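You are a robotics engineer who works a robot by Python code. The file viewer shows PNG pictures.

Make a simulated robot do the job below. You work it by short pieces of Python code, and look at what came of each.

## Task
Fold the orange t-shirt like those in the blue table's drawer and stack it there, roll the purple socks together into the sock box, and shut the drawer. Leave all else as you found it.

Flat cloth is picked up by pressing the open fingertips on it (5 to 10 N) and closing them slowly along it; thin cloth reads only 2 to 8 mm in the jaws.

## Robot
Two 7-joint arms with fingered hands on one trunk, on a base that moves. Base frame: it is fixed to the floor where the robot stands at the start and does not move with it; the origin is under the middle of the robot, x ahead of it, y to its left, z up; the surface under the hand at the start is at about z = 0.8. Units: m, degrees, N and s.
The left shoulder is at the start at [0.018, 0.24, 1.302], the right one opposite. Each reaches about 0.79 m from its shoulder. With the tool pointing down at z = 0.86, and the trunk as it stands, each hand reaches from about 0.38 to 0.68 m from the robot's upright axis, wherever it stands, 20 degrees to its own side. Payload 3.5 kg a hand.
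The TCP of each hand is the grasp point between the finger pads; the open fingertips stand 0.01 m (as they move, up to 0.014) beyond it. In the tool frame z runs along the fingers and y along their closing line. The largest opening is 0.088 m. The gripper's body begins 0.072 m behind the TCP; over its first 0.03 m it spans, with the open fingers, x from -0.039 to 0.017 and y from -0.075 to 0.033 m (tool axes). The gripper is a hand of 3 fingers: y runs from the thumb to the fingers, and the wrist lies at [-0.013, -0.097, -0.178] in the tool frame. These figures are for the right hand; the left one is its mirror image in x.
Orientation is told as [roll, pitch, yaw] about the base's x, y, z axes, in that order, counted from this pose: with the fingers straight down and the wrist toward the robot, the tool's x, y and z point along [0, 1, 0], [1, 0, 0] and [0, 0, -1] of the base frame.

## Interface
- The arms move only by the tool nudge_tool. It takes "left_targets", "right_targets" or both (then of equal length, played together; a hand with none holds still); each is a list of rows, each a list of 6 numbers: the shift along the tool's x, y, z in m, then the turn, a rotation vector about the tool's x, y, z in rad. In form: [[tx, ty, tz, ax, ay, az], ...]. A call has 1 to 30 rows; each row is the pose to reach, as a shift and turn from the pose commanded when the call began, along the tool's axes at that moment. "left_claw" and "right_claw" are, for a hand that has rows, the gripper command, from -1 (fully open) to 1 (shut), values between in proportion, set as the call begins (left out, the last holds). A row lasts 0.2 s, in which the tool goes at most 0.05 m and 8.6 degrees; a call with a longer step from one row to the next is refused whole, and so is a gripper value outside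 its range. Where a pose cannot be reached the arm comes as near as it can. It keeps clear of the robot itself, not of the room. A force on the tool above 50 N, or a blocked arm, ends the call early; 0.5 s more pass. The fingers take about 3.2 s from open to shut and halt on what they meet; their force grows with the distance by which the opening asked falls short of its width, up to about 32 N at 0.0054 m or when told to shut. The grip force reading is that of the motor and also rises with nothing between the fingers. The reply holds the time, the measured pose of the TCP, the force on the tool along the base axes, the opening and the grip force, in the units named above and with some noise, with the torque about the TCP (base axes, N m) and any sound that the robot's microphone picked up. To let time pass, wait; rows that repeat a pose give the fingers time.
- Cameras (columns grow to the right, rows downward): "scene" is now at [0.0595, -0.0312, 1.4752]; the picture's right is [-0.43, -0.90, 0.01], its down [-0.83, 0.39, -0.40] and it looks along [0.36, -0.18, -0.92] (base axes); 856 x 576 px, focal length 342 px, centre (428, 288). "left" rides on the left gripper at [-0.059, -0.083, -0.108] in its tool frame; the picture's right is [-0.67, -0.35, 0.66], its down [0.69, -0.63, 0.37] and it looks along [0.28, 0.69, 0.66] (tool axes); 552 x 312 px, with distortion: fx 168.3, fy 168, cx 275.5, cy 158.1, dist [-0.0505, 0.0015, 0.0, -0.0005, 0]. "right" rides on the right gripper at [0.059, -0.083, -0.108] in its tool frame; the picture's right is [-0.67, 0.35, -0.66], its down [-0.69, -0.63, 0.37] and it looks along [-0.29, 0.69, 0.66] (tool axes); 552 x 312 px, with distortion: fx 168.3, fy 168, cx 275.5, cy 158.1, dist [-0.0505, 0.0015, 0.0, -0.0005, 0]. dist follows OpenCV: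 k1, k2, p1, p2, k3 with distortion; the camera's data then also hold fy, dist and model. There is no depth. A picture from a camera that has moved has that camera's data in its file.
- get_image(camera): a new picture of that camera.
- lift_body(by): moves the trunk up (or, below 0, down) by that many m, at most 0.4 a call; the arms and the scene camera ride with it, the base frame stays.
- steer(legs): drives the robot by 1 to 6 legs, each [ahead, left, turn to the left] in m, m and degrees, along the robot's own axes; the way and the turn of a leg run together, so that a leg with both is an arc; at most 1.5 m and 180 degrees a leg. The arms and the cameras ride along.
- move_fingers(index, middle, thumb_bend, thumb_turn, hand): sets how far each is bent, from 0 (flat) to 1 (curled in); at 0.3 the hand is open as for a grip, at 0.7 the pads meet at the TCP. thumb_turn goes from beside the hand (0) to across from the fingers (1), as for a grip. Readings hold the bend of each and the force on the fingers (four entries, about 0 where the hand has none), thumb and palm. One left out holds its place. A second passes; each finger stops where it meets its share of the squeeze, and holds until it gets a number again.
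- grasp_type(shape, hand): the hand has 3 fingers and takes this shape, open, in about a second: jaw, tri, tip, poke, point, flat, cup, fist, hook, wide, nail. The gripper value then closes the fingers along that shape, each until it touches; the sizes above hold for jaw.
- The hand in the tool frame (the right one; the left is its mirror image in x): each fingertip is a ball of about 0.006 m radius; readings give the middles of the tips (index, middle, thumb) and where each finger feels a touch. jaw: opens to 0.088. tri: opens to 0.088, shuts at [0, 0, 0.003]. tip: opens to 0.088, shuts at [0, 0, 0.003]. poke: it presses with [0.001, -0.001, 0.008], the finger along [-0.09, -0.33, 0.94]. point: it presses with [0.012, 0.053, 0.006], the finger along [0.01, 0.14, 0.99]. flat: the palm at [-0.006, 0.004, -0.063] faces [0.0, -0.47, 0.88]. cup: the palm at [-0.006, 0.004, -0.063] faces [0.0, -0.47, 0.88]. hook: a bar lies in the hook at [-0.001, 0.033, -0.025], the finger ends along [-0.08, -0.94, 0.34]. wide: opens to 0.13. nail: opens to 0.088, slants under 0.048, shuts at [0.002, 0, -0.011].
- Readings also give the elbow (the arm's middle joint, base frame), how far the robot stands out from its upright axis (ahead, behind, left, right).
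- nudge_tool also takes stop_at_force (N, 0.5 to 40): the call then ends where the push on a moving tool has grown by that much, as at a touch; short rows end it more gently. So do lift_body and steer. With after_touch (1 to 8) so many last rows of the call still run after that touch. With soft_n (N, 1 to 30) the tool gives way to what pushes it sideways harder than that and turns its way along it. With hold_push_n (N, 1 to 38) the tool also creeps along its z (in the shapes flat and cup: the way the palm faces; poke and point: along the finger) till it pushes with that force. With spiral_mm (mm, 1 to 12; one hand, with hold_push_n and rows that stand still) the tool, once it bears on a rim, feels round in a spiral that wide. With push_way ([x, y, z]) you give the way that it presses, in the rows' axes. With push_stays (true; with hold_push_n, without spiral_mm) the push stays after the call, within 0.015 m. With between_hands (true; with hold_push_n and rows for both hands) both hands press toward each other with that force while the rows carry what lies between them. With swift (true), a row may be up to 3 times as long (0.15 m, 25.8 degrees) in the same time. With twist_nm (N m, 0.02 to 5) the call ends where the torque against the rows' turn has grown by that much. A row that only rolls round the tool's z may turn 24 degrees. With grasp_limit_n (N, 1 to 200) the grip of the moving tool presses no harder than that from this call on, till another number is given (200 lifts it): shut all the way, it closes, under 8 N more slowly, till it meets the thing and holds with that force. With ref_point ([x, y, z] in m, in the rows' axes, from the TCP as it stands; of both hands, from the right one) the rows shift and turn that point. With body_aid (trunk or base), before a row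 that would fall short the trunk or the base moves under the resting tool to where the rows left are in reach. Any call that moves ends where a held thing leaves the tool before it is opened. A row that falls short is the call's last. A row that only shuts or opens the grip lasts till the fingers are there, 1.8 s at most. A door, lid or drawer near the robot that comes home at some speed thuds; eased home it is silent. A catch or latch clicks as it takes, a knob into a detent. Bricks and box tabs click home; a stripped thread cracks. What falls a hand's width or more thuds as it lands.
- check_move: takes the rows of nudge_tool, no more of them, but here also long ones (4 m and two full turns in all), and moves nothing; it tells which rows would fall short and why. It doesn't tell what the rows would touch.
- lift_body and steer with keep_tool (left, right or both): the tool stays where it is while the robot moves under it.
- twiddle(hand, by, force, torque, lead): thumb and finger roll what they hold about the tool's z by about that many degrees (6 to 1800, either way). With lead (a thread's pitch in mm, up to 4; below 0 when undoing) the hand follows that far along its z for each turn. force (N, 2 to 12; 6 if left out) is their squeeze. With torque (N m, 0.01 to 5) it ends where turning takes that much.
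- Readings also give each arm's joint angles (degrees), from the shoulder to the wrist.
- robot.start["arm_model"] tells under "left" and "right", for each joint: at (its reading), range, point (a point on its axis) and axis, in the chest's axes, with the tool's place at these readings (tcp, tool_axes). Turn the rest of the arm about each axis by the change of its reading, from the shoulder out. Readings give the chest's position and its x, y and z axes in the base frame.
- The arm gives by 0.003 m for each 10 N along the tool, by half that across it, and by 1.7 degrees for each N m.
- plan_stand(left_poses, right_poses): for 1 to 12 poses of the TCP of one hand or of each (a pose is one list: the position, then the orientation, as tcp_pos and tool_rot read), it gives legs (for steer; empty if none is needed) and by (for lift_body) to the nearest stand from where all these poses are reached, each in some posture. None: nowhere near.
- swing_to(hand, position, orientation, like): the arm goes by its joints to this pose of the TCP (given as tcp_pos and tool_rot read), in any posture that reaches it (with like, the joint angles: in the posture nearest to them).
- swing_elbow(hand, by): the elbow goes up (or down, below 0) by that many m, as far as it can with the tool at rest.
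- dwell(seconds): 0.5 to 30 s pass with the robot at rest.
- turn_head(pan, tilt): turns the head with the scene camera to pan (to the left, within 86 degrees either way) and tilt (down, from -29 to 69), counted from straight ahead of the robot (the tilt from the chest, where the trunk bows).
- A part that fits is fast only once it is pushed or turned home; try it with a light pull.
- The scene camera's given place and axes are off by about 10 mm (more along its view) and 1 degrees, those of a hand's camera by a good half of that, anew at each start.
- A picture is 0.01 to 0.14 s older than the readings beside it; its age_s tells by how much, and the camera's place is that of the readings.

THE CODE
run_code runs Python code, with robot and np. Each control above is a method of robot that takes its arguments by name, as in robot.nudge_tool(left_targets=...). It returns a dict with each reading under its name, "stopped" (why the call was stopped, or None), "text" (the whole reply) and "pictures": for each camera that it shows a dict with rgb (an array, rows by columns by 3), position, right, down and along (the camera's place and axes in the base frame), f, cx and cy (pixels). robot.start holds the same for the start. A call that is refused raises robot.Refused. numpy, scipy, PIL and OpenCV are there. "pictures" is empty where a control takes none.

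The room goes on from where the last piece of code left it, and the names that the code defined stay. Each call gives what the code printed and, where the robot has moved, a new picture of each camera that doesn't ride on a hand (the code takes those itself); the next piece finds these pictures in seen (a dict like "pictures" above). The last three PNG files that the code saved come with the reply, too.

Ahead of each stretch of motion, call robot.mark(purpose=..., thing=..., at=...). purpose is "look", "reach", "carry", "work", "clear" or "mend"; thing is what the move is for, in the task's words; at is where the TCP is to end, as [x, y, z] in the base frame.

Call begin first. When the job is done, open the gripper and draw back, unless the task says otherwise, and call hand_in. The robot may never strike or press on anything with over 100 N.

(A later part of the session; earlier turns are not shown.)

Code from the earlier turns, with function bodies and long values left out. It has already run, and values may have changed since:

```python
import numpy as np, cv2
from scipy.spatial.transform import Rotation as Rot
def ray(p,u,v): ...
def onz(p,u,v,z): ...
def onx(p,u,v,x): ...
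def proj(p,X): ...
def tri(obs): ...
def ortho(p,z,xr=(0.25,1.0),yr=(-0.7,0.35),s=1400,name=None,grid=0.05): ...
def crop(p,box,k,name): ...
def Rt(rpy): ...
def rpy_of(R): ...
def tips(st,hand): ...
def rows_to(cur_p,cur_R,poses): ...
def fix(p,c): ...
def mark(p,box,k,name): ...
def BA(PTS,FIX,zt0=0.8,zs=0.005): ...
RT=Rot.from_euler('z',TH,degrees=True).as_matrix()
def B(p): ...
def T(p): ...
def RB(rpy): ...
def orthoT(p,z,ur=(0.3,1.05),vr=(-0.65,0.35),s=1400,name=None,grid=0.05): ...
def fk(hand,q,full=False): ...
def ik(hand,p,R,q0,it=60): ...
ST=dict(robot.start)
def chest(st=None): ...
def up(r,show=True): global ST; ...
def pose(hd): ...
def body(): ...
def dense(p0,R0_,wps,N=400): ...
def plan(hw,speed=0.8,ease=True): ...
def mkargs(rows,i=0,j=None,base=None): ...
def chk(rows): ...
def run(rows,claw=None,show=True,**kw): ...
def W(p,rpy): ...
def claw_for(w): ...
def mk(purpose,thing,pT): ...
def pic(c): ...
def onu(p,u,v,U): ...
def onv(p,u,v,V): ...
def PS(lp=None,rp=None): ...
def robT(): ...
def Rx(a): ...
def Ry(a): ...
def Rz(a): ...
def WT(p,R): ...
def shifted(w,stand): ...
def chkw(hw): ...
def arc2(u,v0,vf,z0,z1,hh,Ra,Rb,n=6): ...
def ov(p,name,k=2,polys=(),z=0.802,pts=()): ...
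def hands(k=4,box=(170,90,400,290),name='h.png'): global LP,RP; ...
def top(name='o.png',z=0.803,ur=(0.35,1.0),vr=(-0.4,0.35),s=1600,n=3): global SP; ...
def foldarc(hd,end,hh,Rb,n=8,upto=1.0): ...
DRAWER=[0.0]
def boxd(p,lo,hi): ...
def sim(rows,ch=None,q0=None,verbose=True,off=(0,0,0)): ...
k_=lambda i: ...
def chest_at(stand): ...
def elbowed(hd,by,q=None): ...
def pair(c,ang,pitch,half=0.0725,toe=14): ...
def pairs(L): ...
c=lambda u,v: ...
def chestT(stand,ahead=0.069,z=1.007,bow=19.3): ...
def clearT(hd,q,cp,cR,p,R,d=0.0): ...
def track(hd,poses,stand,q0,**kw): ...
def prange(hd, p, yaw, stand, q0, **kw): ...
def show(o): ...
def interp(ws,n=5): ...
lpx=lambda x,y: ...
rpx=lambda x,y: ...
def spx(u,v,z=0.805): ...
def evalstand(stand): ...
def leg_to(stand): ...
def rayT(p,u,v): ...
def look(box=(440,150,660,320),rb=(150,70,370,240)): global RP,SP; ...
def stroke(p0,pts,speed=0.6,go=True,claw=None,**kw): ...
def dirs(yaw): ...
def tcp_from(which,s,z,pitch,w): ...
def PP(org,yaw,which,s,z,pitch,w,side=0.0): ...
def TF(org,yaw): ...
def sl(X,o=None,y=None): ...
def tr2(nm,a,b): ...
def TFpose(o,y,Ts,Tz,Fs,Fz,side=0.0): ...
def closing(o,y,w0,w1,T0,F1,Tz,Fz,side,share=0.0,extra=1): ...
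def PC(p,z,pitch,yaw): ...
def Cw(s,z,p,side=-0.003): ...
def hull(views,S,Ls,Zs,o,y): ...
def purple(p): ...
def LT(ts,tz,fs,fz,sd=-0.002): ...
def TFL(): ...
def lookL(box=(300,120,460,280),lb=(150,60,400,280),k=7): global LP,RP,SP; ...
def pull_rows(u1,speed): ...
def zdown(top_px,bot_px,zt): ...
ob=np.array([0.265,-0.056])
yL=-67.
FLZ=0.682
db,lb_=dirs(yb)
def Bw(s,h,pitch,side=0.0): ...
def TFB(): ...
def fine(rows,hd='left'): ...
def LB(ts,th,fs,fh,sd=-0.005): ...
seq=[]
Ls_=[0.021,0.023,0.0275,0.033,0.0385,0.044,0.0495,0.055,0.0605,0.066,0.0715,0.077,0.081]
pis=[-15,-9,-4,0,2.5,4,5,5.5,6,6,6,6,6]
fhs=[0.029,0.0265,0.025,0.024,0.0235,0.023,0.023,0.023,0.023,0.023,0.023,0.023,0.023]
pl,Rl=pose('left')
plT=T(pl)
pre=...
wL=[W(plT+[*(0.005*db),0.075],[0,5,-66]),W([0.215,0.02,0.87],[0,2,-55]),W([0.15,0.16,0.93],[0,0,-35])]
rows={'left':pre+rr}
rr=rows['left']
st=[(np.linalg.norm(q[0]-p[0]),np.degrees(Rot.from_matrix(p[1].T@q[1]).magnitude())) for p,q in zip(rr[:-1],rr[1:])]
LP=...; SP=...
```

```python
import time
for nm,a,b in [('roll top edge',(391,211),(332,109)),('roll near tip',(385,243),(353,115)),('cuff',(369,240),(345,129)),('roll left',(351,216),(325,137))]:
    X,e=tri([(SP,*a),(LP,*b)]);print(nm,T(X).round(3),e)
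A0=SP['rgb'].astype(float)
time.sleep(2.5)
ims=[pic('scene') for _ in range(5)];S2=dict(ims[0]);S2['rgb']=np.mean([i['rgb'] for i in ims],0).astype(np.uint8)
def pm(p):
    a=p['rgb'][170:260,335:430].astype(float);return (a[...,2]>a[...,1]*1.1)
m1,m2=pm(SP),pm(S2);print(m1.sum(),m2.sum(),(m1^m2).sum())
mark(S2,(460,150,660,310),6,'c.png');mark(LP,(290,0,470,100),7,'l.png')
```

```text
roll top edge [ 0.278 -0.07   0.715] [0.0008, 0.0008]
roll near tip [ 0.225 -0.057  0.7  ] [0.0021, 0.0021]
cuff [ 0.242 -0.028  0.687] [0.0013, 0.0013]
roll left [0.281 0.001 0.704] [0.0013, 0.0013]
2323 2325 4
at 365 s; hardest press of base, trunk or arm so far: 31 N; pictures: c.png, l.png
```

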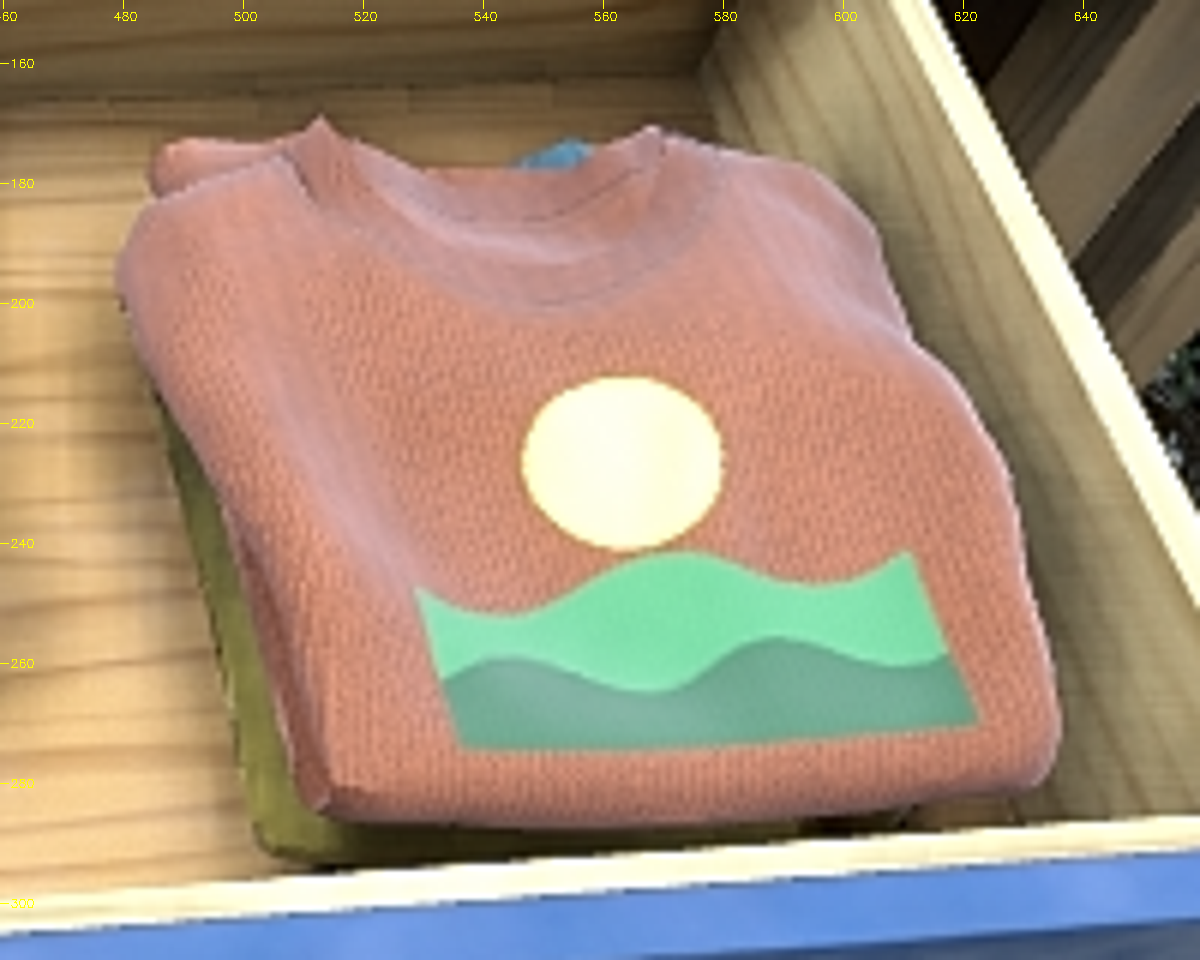

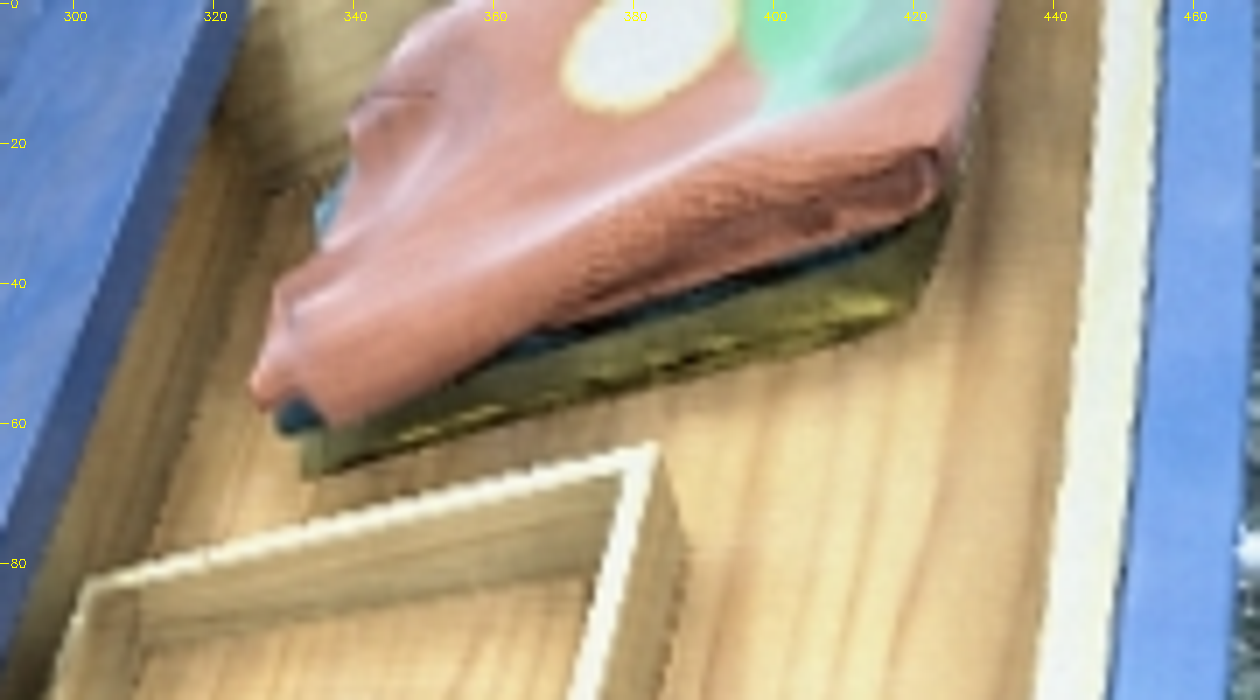

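```python
p,R=pose('right');pT=T(p);u0_=pT[0];uE=0.343
steps=[0.005,0.011,0.016]+[0.019]*13+[0.015,0.012,0.009,0.006,0.004]
cs=np.cumsum(steps);cs=cs/cs[-1]
rows={'right':[(B([u0_+(uE-u0_)*t,pT[1],pT[2]+0.0025*t]),R) for t in cs]}
if chk(rows):
    mk('work',"blue table's drawer",[0.356,-0.162,0.7135])
    r=run(rows,soft_n=10)
    if not r['stopped']:
        p,R=pose('right');pT=T(p)
        rows={'right':[(B([pT[0]+0.0025*k,pT[1],pT[2]]),R) for k in range(1,11)]}
        r=run(rows,stop_at_force=9)
    print(ST['right_finger forces'],ST['right_touch'])
    ims=[pic('scene') for _ in range(3)];SP=dict(ims[0]);SP['rgb']=np.mean([i['rgb'] for i in ims],0).astype(np.uint8)
    mark(SP,(220,100,660,240),3,'c.png')
```

```text
check 21 rows: every row is in reach
t 369.5 stopped: None
  left T [0.1507 0.1574 0.9313] [  0.2   0.3 -35.2] F [-0.2, -1.6, 1.0] w 0.0853 gf 0.3 q [97.1, 93.6, -60.8, 120.0, 114.9, -69.9, 38.8] elb [-0.12  0.43  1.08]
  right T [ 0.3425 -0.1622  0.7111] [  0.2 -68.1  -0.7] F [-3.4, -3.1, 1.3] w 0.0 gf 31.5 q [51.1, 18.1, -41.1, 67.6, -71.0, -55.8, 131.6] elb [-0.08 -0.35  0.76]
  * right joints allow a turn about the tool's z of: [80.0, -140.0]
  * hardest press of base, trunk or arm so far: 31 N
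  * stops so far: 1
t 372.0 stopped: None
  left T [0.1513 0.1581 0.9311] [  0.2   0.3 -35.2] F [1.2, -2.0, 1.0] w 0.0853 gf 0.0 q [97.2, 93.7, -60.7, 120.1, 114.9, -69.9, 38.9] elb [-0.12  0.43  1.08]
  right T [ 0.3679 -0.1605  0.7093] [ -0.3 -68.3  -0.1] F [-1.2, 1.0, -5.4] w 0.0 gf 32.1 q [55.8, 16.5, -41.6, 58.9, -73.5, -55.2, 137.1] elb [-0.06 -0.33  0.77]
  * right joints allow a turn about the tool's z of: [70.0, -150.0]
  * heard: thud
  * hardest press of base, trunk or arm so far: 31 N
  * stops so far: 1
[0.9, 0.0, 0.1, 0.0, 14.9, 0.0] [[0.0066, 0.0017, -0.0234], None, [-0.0003, -0.0091, -0.0217]]
at 372 s; hardest press of base, trunk or arm so far: 31 N; pictures: scene, c.png
```

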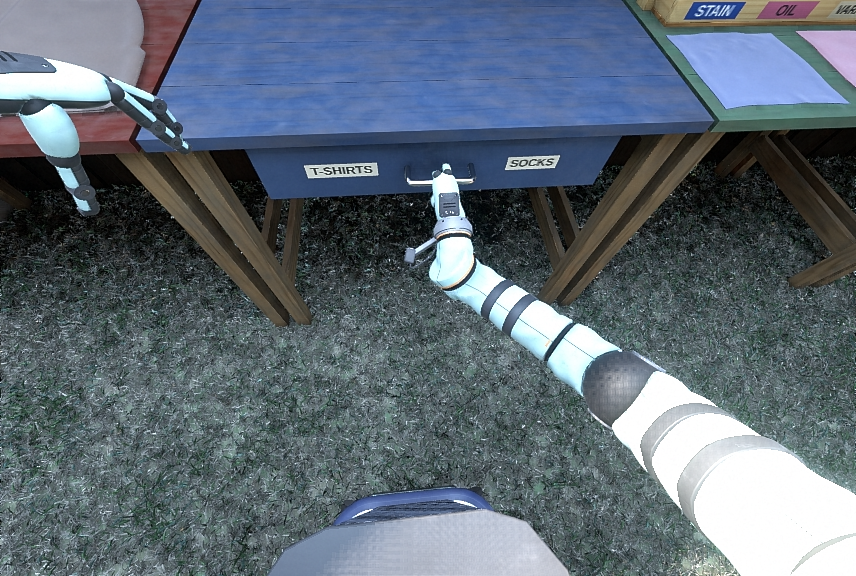

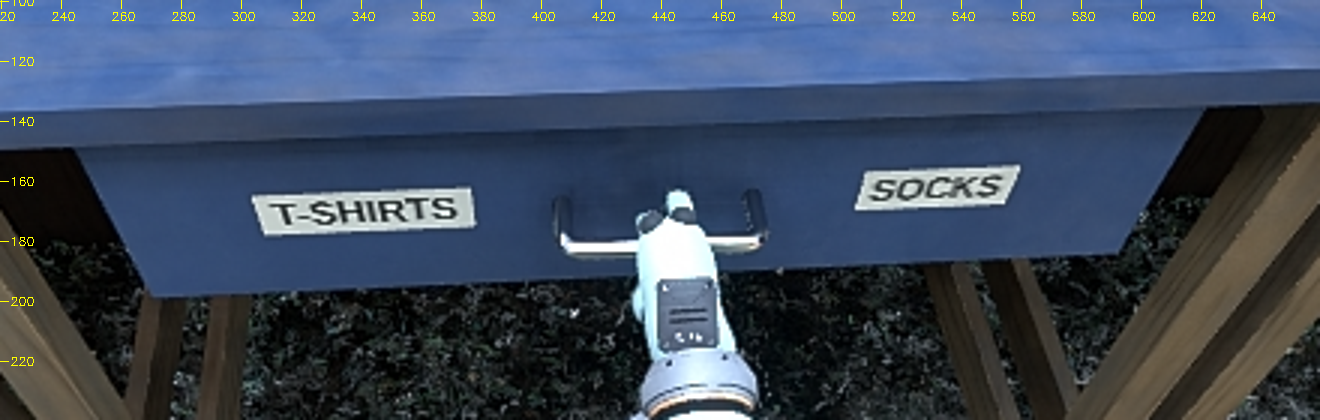

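```python
print([proj(SP,B([0.345,v,0.716])).round(1) for v in (-0.103,-0.222)])
p,R=pose('right');zt=R[:,2]
back=[0,0,0,0.002,0.005,0.009,0.013,0.018,0.026,0.04,0.06]
rr=[(p-zt*b_,R) for b_ in back]
e0=T(rr[-1][0]);rp0=rpy_of(RT.T@R)
e1=np.array([0.16,-0.25,0.80])
for t in (0.14,0.32,0.52,0.72,0.89,1.0):
    rr.append(W(e0+(e1-e0)*np.array([t,t**1.6,t]),np.array(rp0)*(1-t)+np.array([0,-50,0])*t))
rows={'right':rr};DRAWER[0]=0
st=[(np.linalg.norm(q[0]-p_[0]),np.degrees(Rot.from_matrix(p_[1].T@q[1]).magnitude())) for p_,q in zip(rr[:-1],rr[1:])];print(np.round(st,3).T)
if chk(rows) and sim(rows)['ok']:
    mk('clear',"blue table's drawer",e1)
    r=run(rows,claw={'right':claw_for(0.05)})
    ims=[pic('scene') for _ in range(4)];SP=dict(ims[0]);SP['rgb']=np.mean([i['rgb'] for i in ims],0).astype(np.uint8)
    ims=[pic('right') for _ in range(2)];RP=dict(ims[0])
    mark(SP,(380,130,520,230),8,'c.png');mark(RP,(100,20,452,300),3,'r.png')
```

```text
[array([407.6, 181.9]), array([471.9, 178.8])]
[[0.    0.    0.002 0.003 0.004 0.004 0.005 0.008 0.014 0.02  0.024 0.032 0.037 0.04  0.036 0.024]
 [0.    0.    0.    0.    0.    0.    0.    0.    0.    0.    2.563 3.295 3.661 3.661 3.112 2.013]]
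check 17 rows: every row is in reach
right worst [0.    0.062 8.   ] clear (np.float64(0.083), 2, 'cam') q [ 22.  37. -26. 135. -15. -69.  78.] elbow [-0.21 -0.47  0.74]
t 378.7 stopped: None
  left T [0.1503 0.1578 0.9316] [  0.2   0.3 -35.2] F [0.6, -2.5, 0.1] w 0.0853 gf 0.0 q [97.0, 93.4, -60.8, 119.7, 114.8, -69.9, 38.7] elb [-0.12  0.43  1.08]
  right T [ 0.16   -0.25    0.8055] [  0.3 -49.8  -0.6] F [0.4, 1.3, 1.7] w 0.05 gf 0.1 q [23.7, 36.9, -26.6, 135.6, -12.6, -71.2, 78.0] elb [-0.21 -0.47  0.74]
  * right joints allow a turn about the tool's z of: [60.0, -360.0]
  * hardest press of base, trunk or arm so far: 31 N
  * stops so far: 1
at 379 s; hardest press of base, trunk or arm so far: 31 N; pictures: scene, c.png, r.png
```

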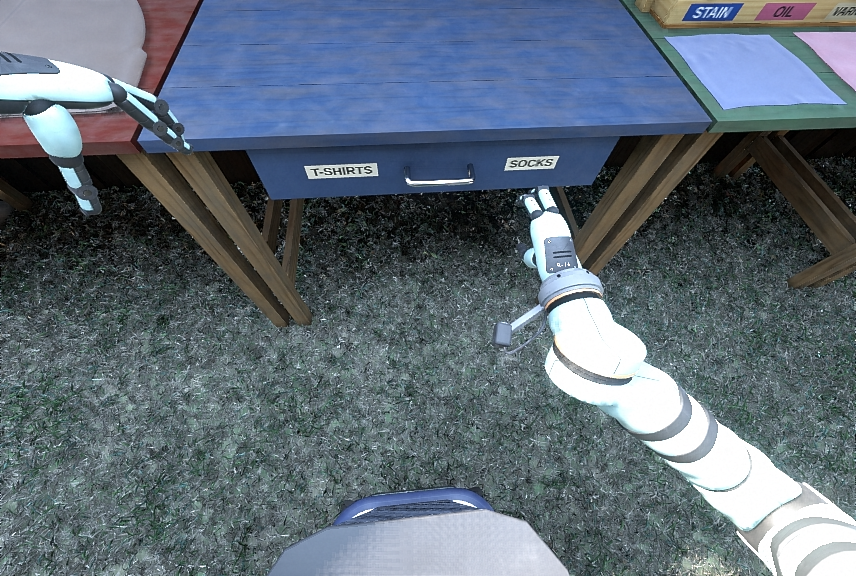

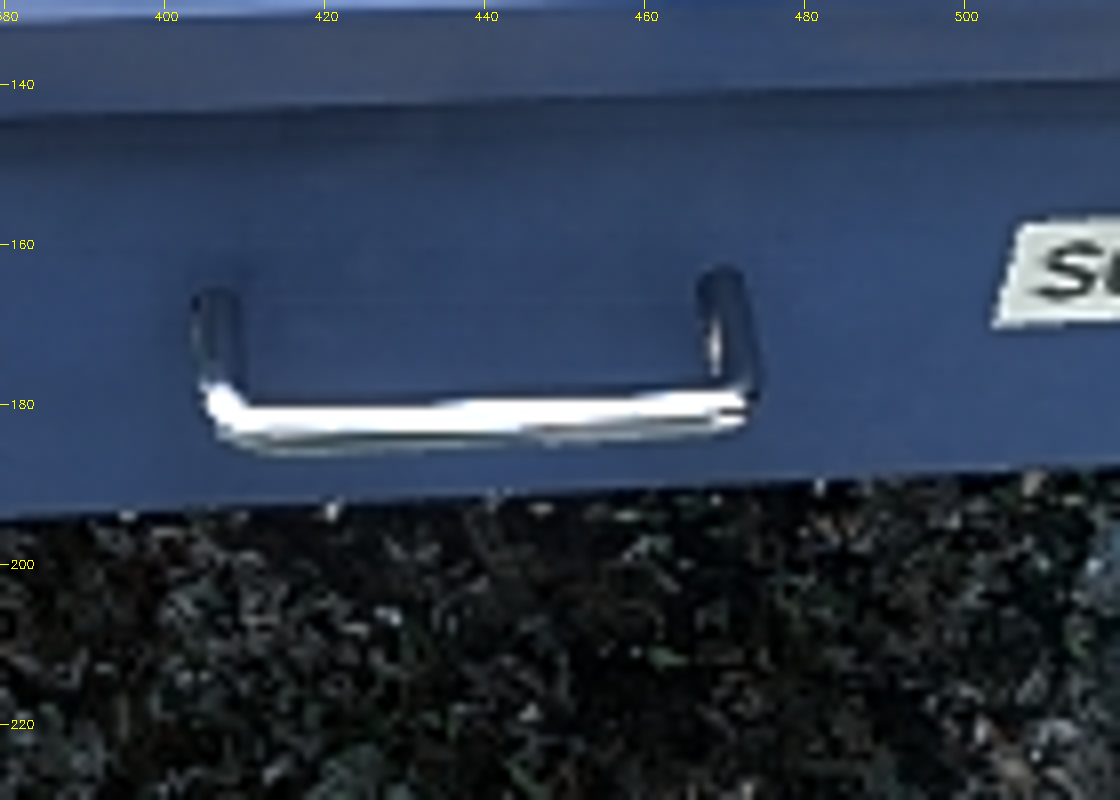

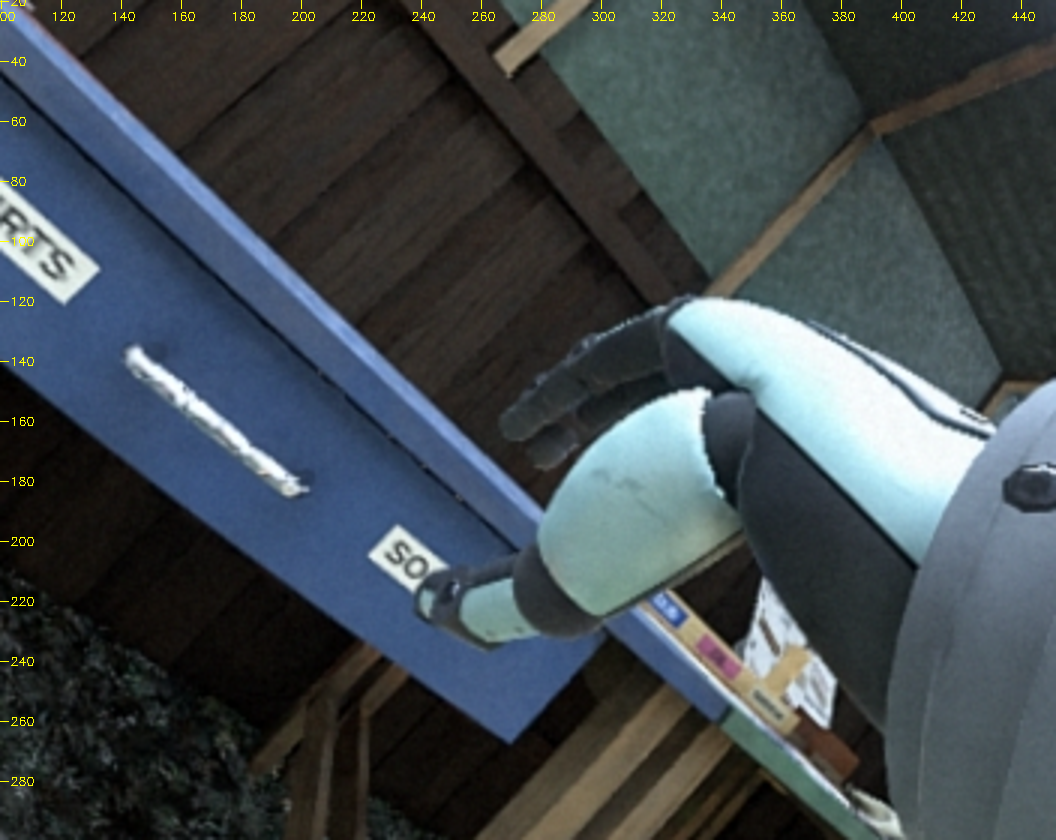

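```python
S0=robot.start['pictures']['scene']
orthoT(S0,0.80,(0.3,1.0),(-1.3,0.8),600,'a.png',0.1);orthoT(SP,0.80,(0.3,1.0),(-1.3,0.8),600,'b.png',0.1)
for px in [(408,182.5),(472,179.5)]: print(T(onz(SP,*px,0.716)).round(4))
for a,b in [((408,182.5),(143,139)),((472,179.5),(198,183))]:
    X,e=tri([(SP,*a),(RP,*b)]);print(T(X).round(4),e)
```

```text
[ 0.3447 -0.1041  0.716 ]
[ 0.3443 -0.2231  0.716 ]
[ 0.3491 -0.105   0.7124] [0.0008, 0.0008]
[ 0.3435 -0.2222  0.7166] [0.0007, 0.0007]
at 379 s; hardest press of base, trunk or arm so far: 31 N; pictures: a.png, b.png
```

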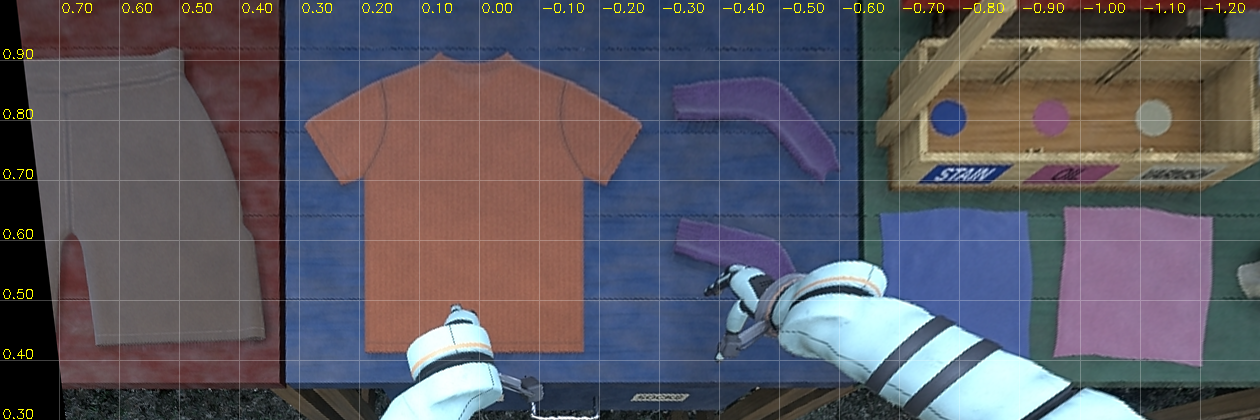

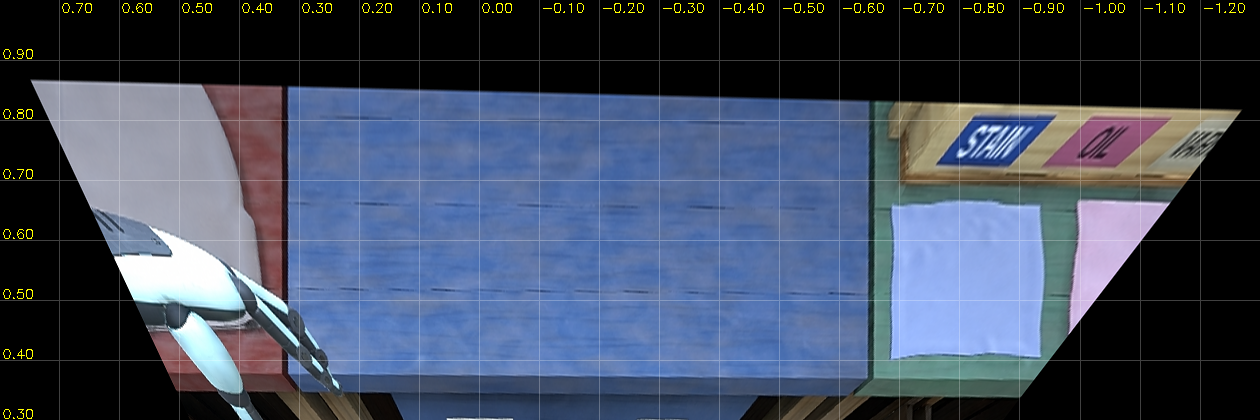

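Request:
hand_in()

```text
Handed in.
```

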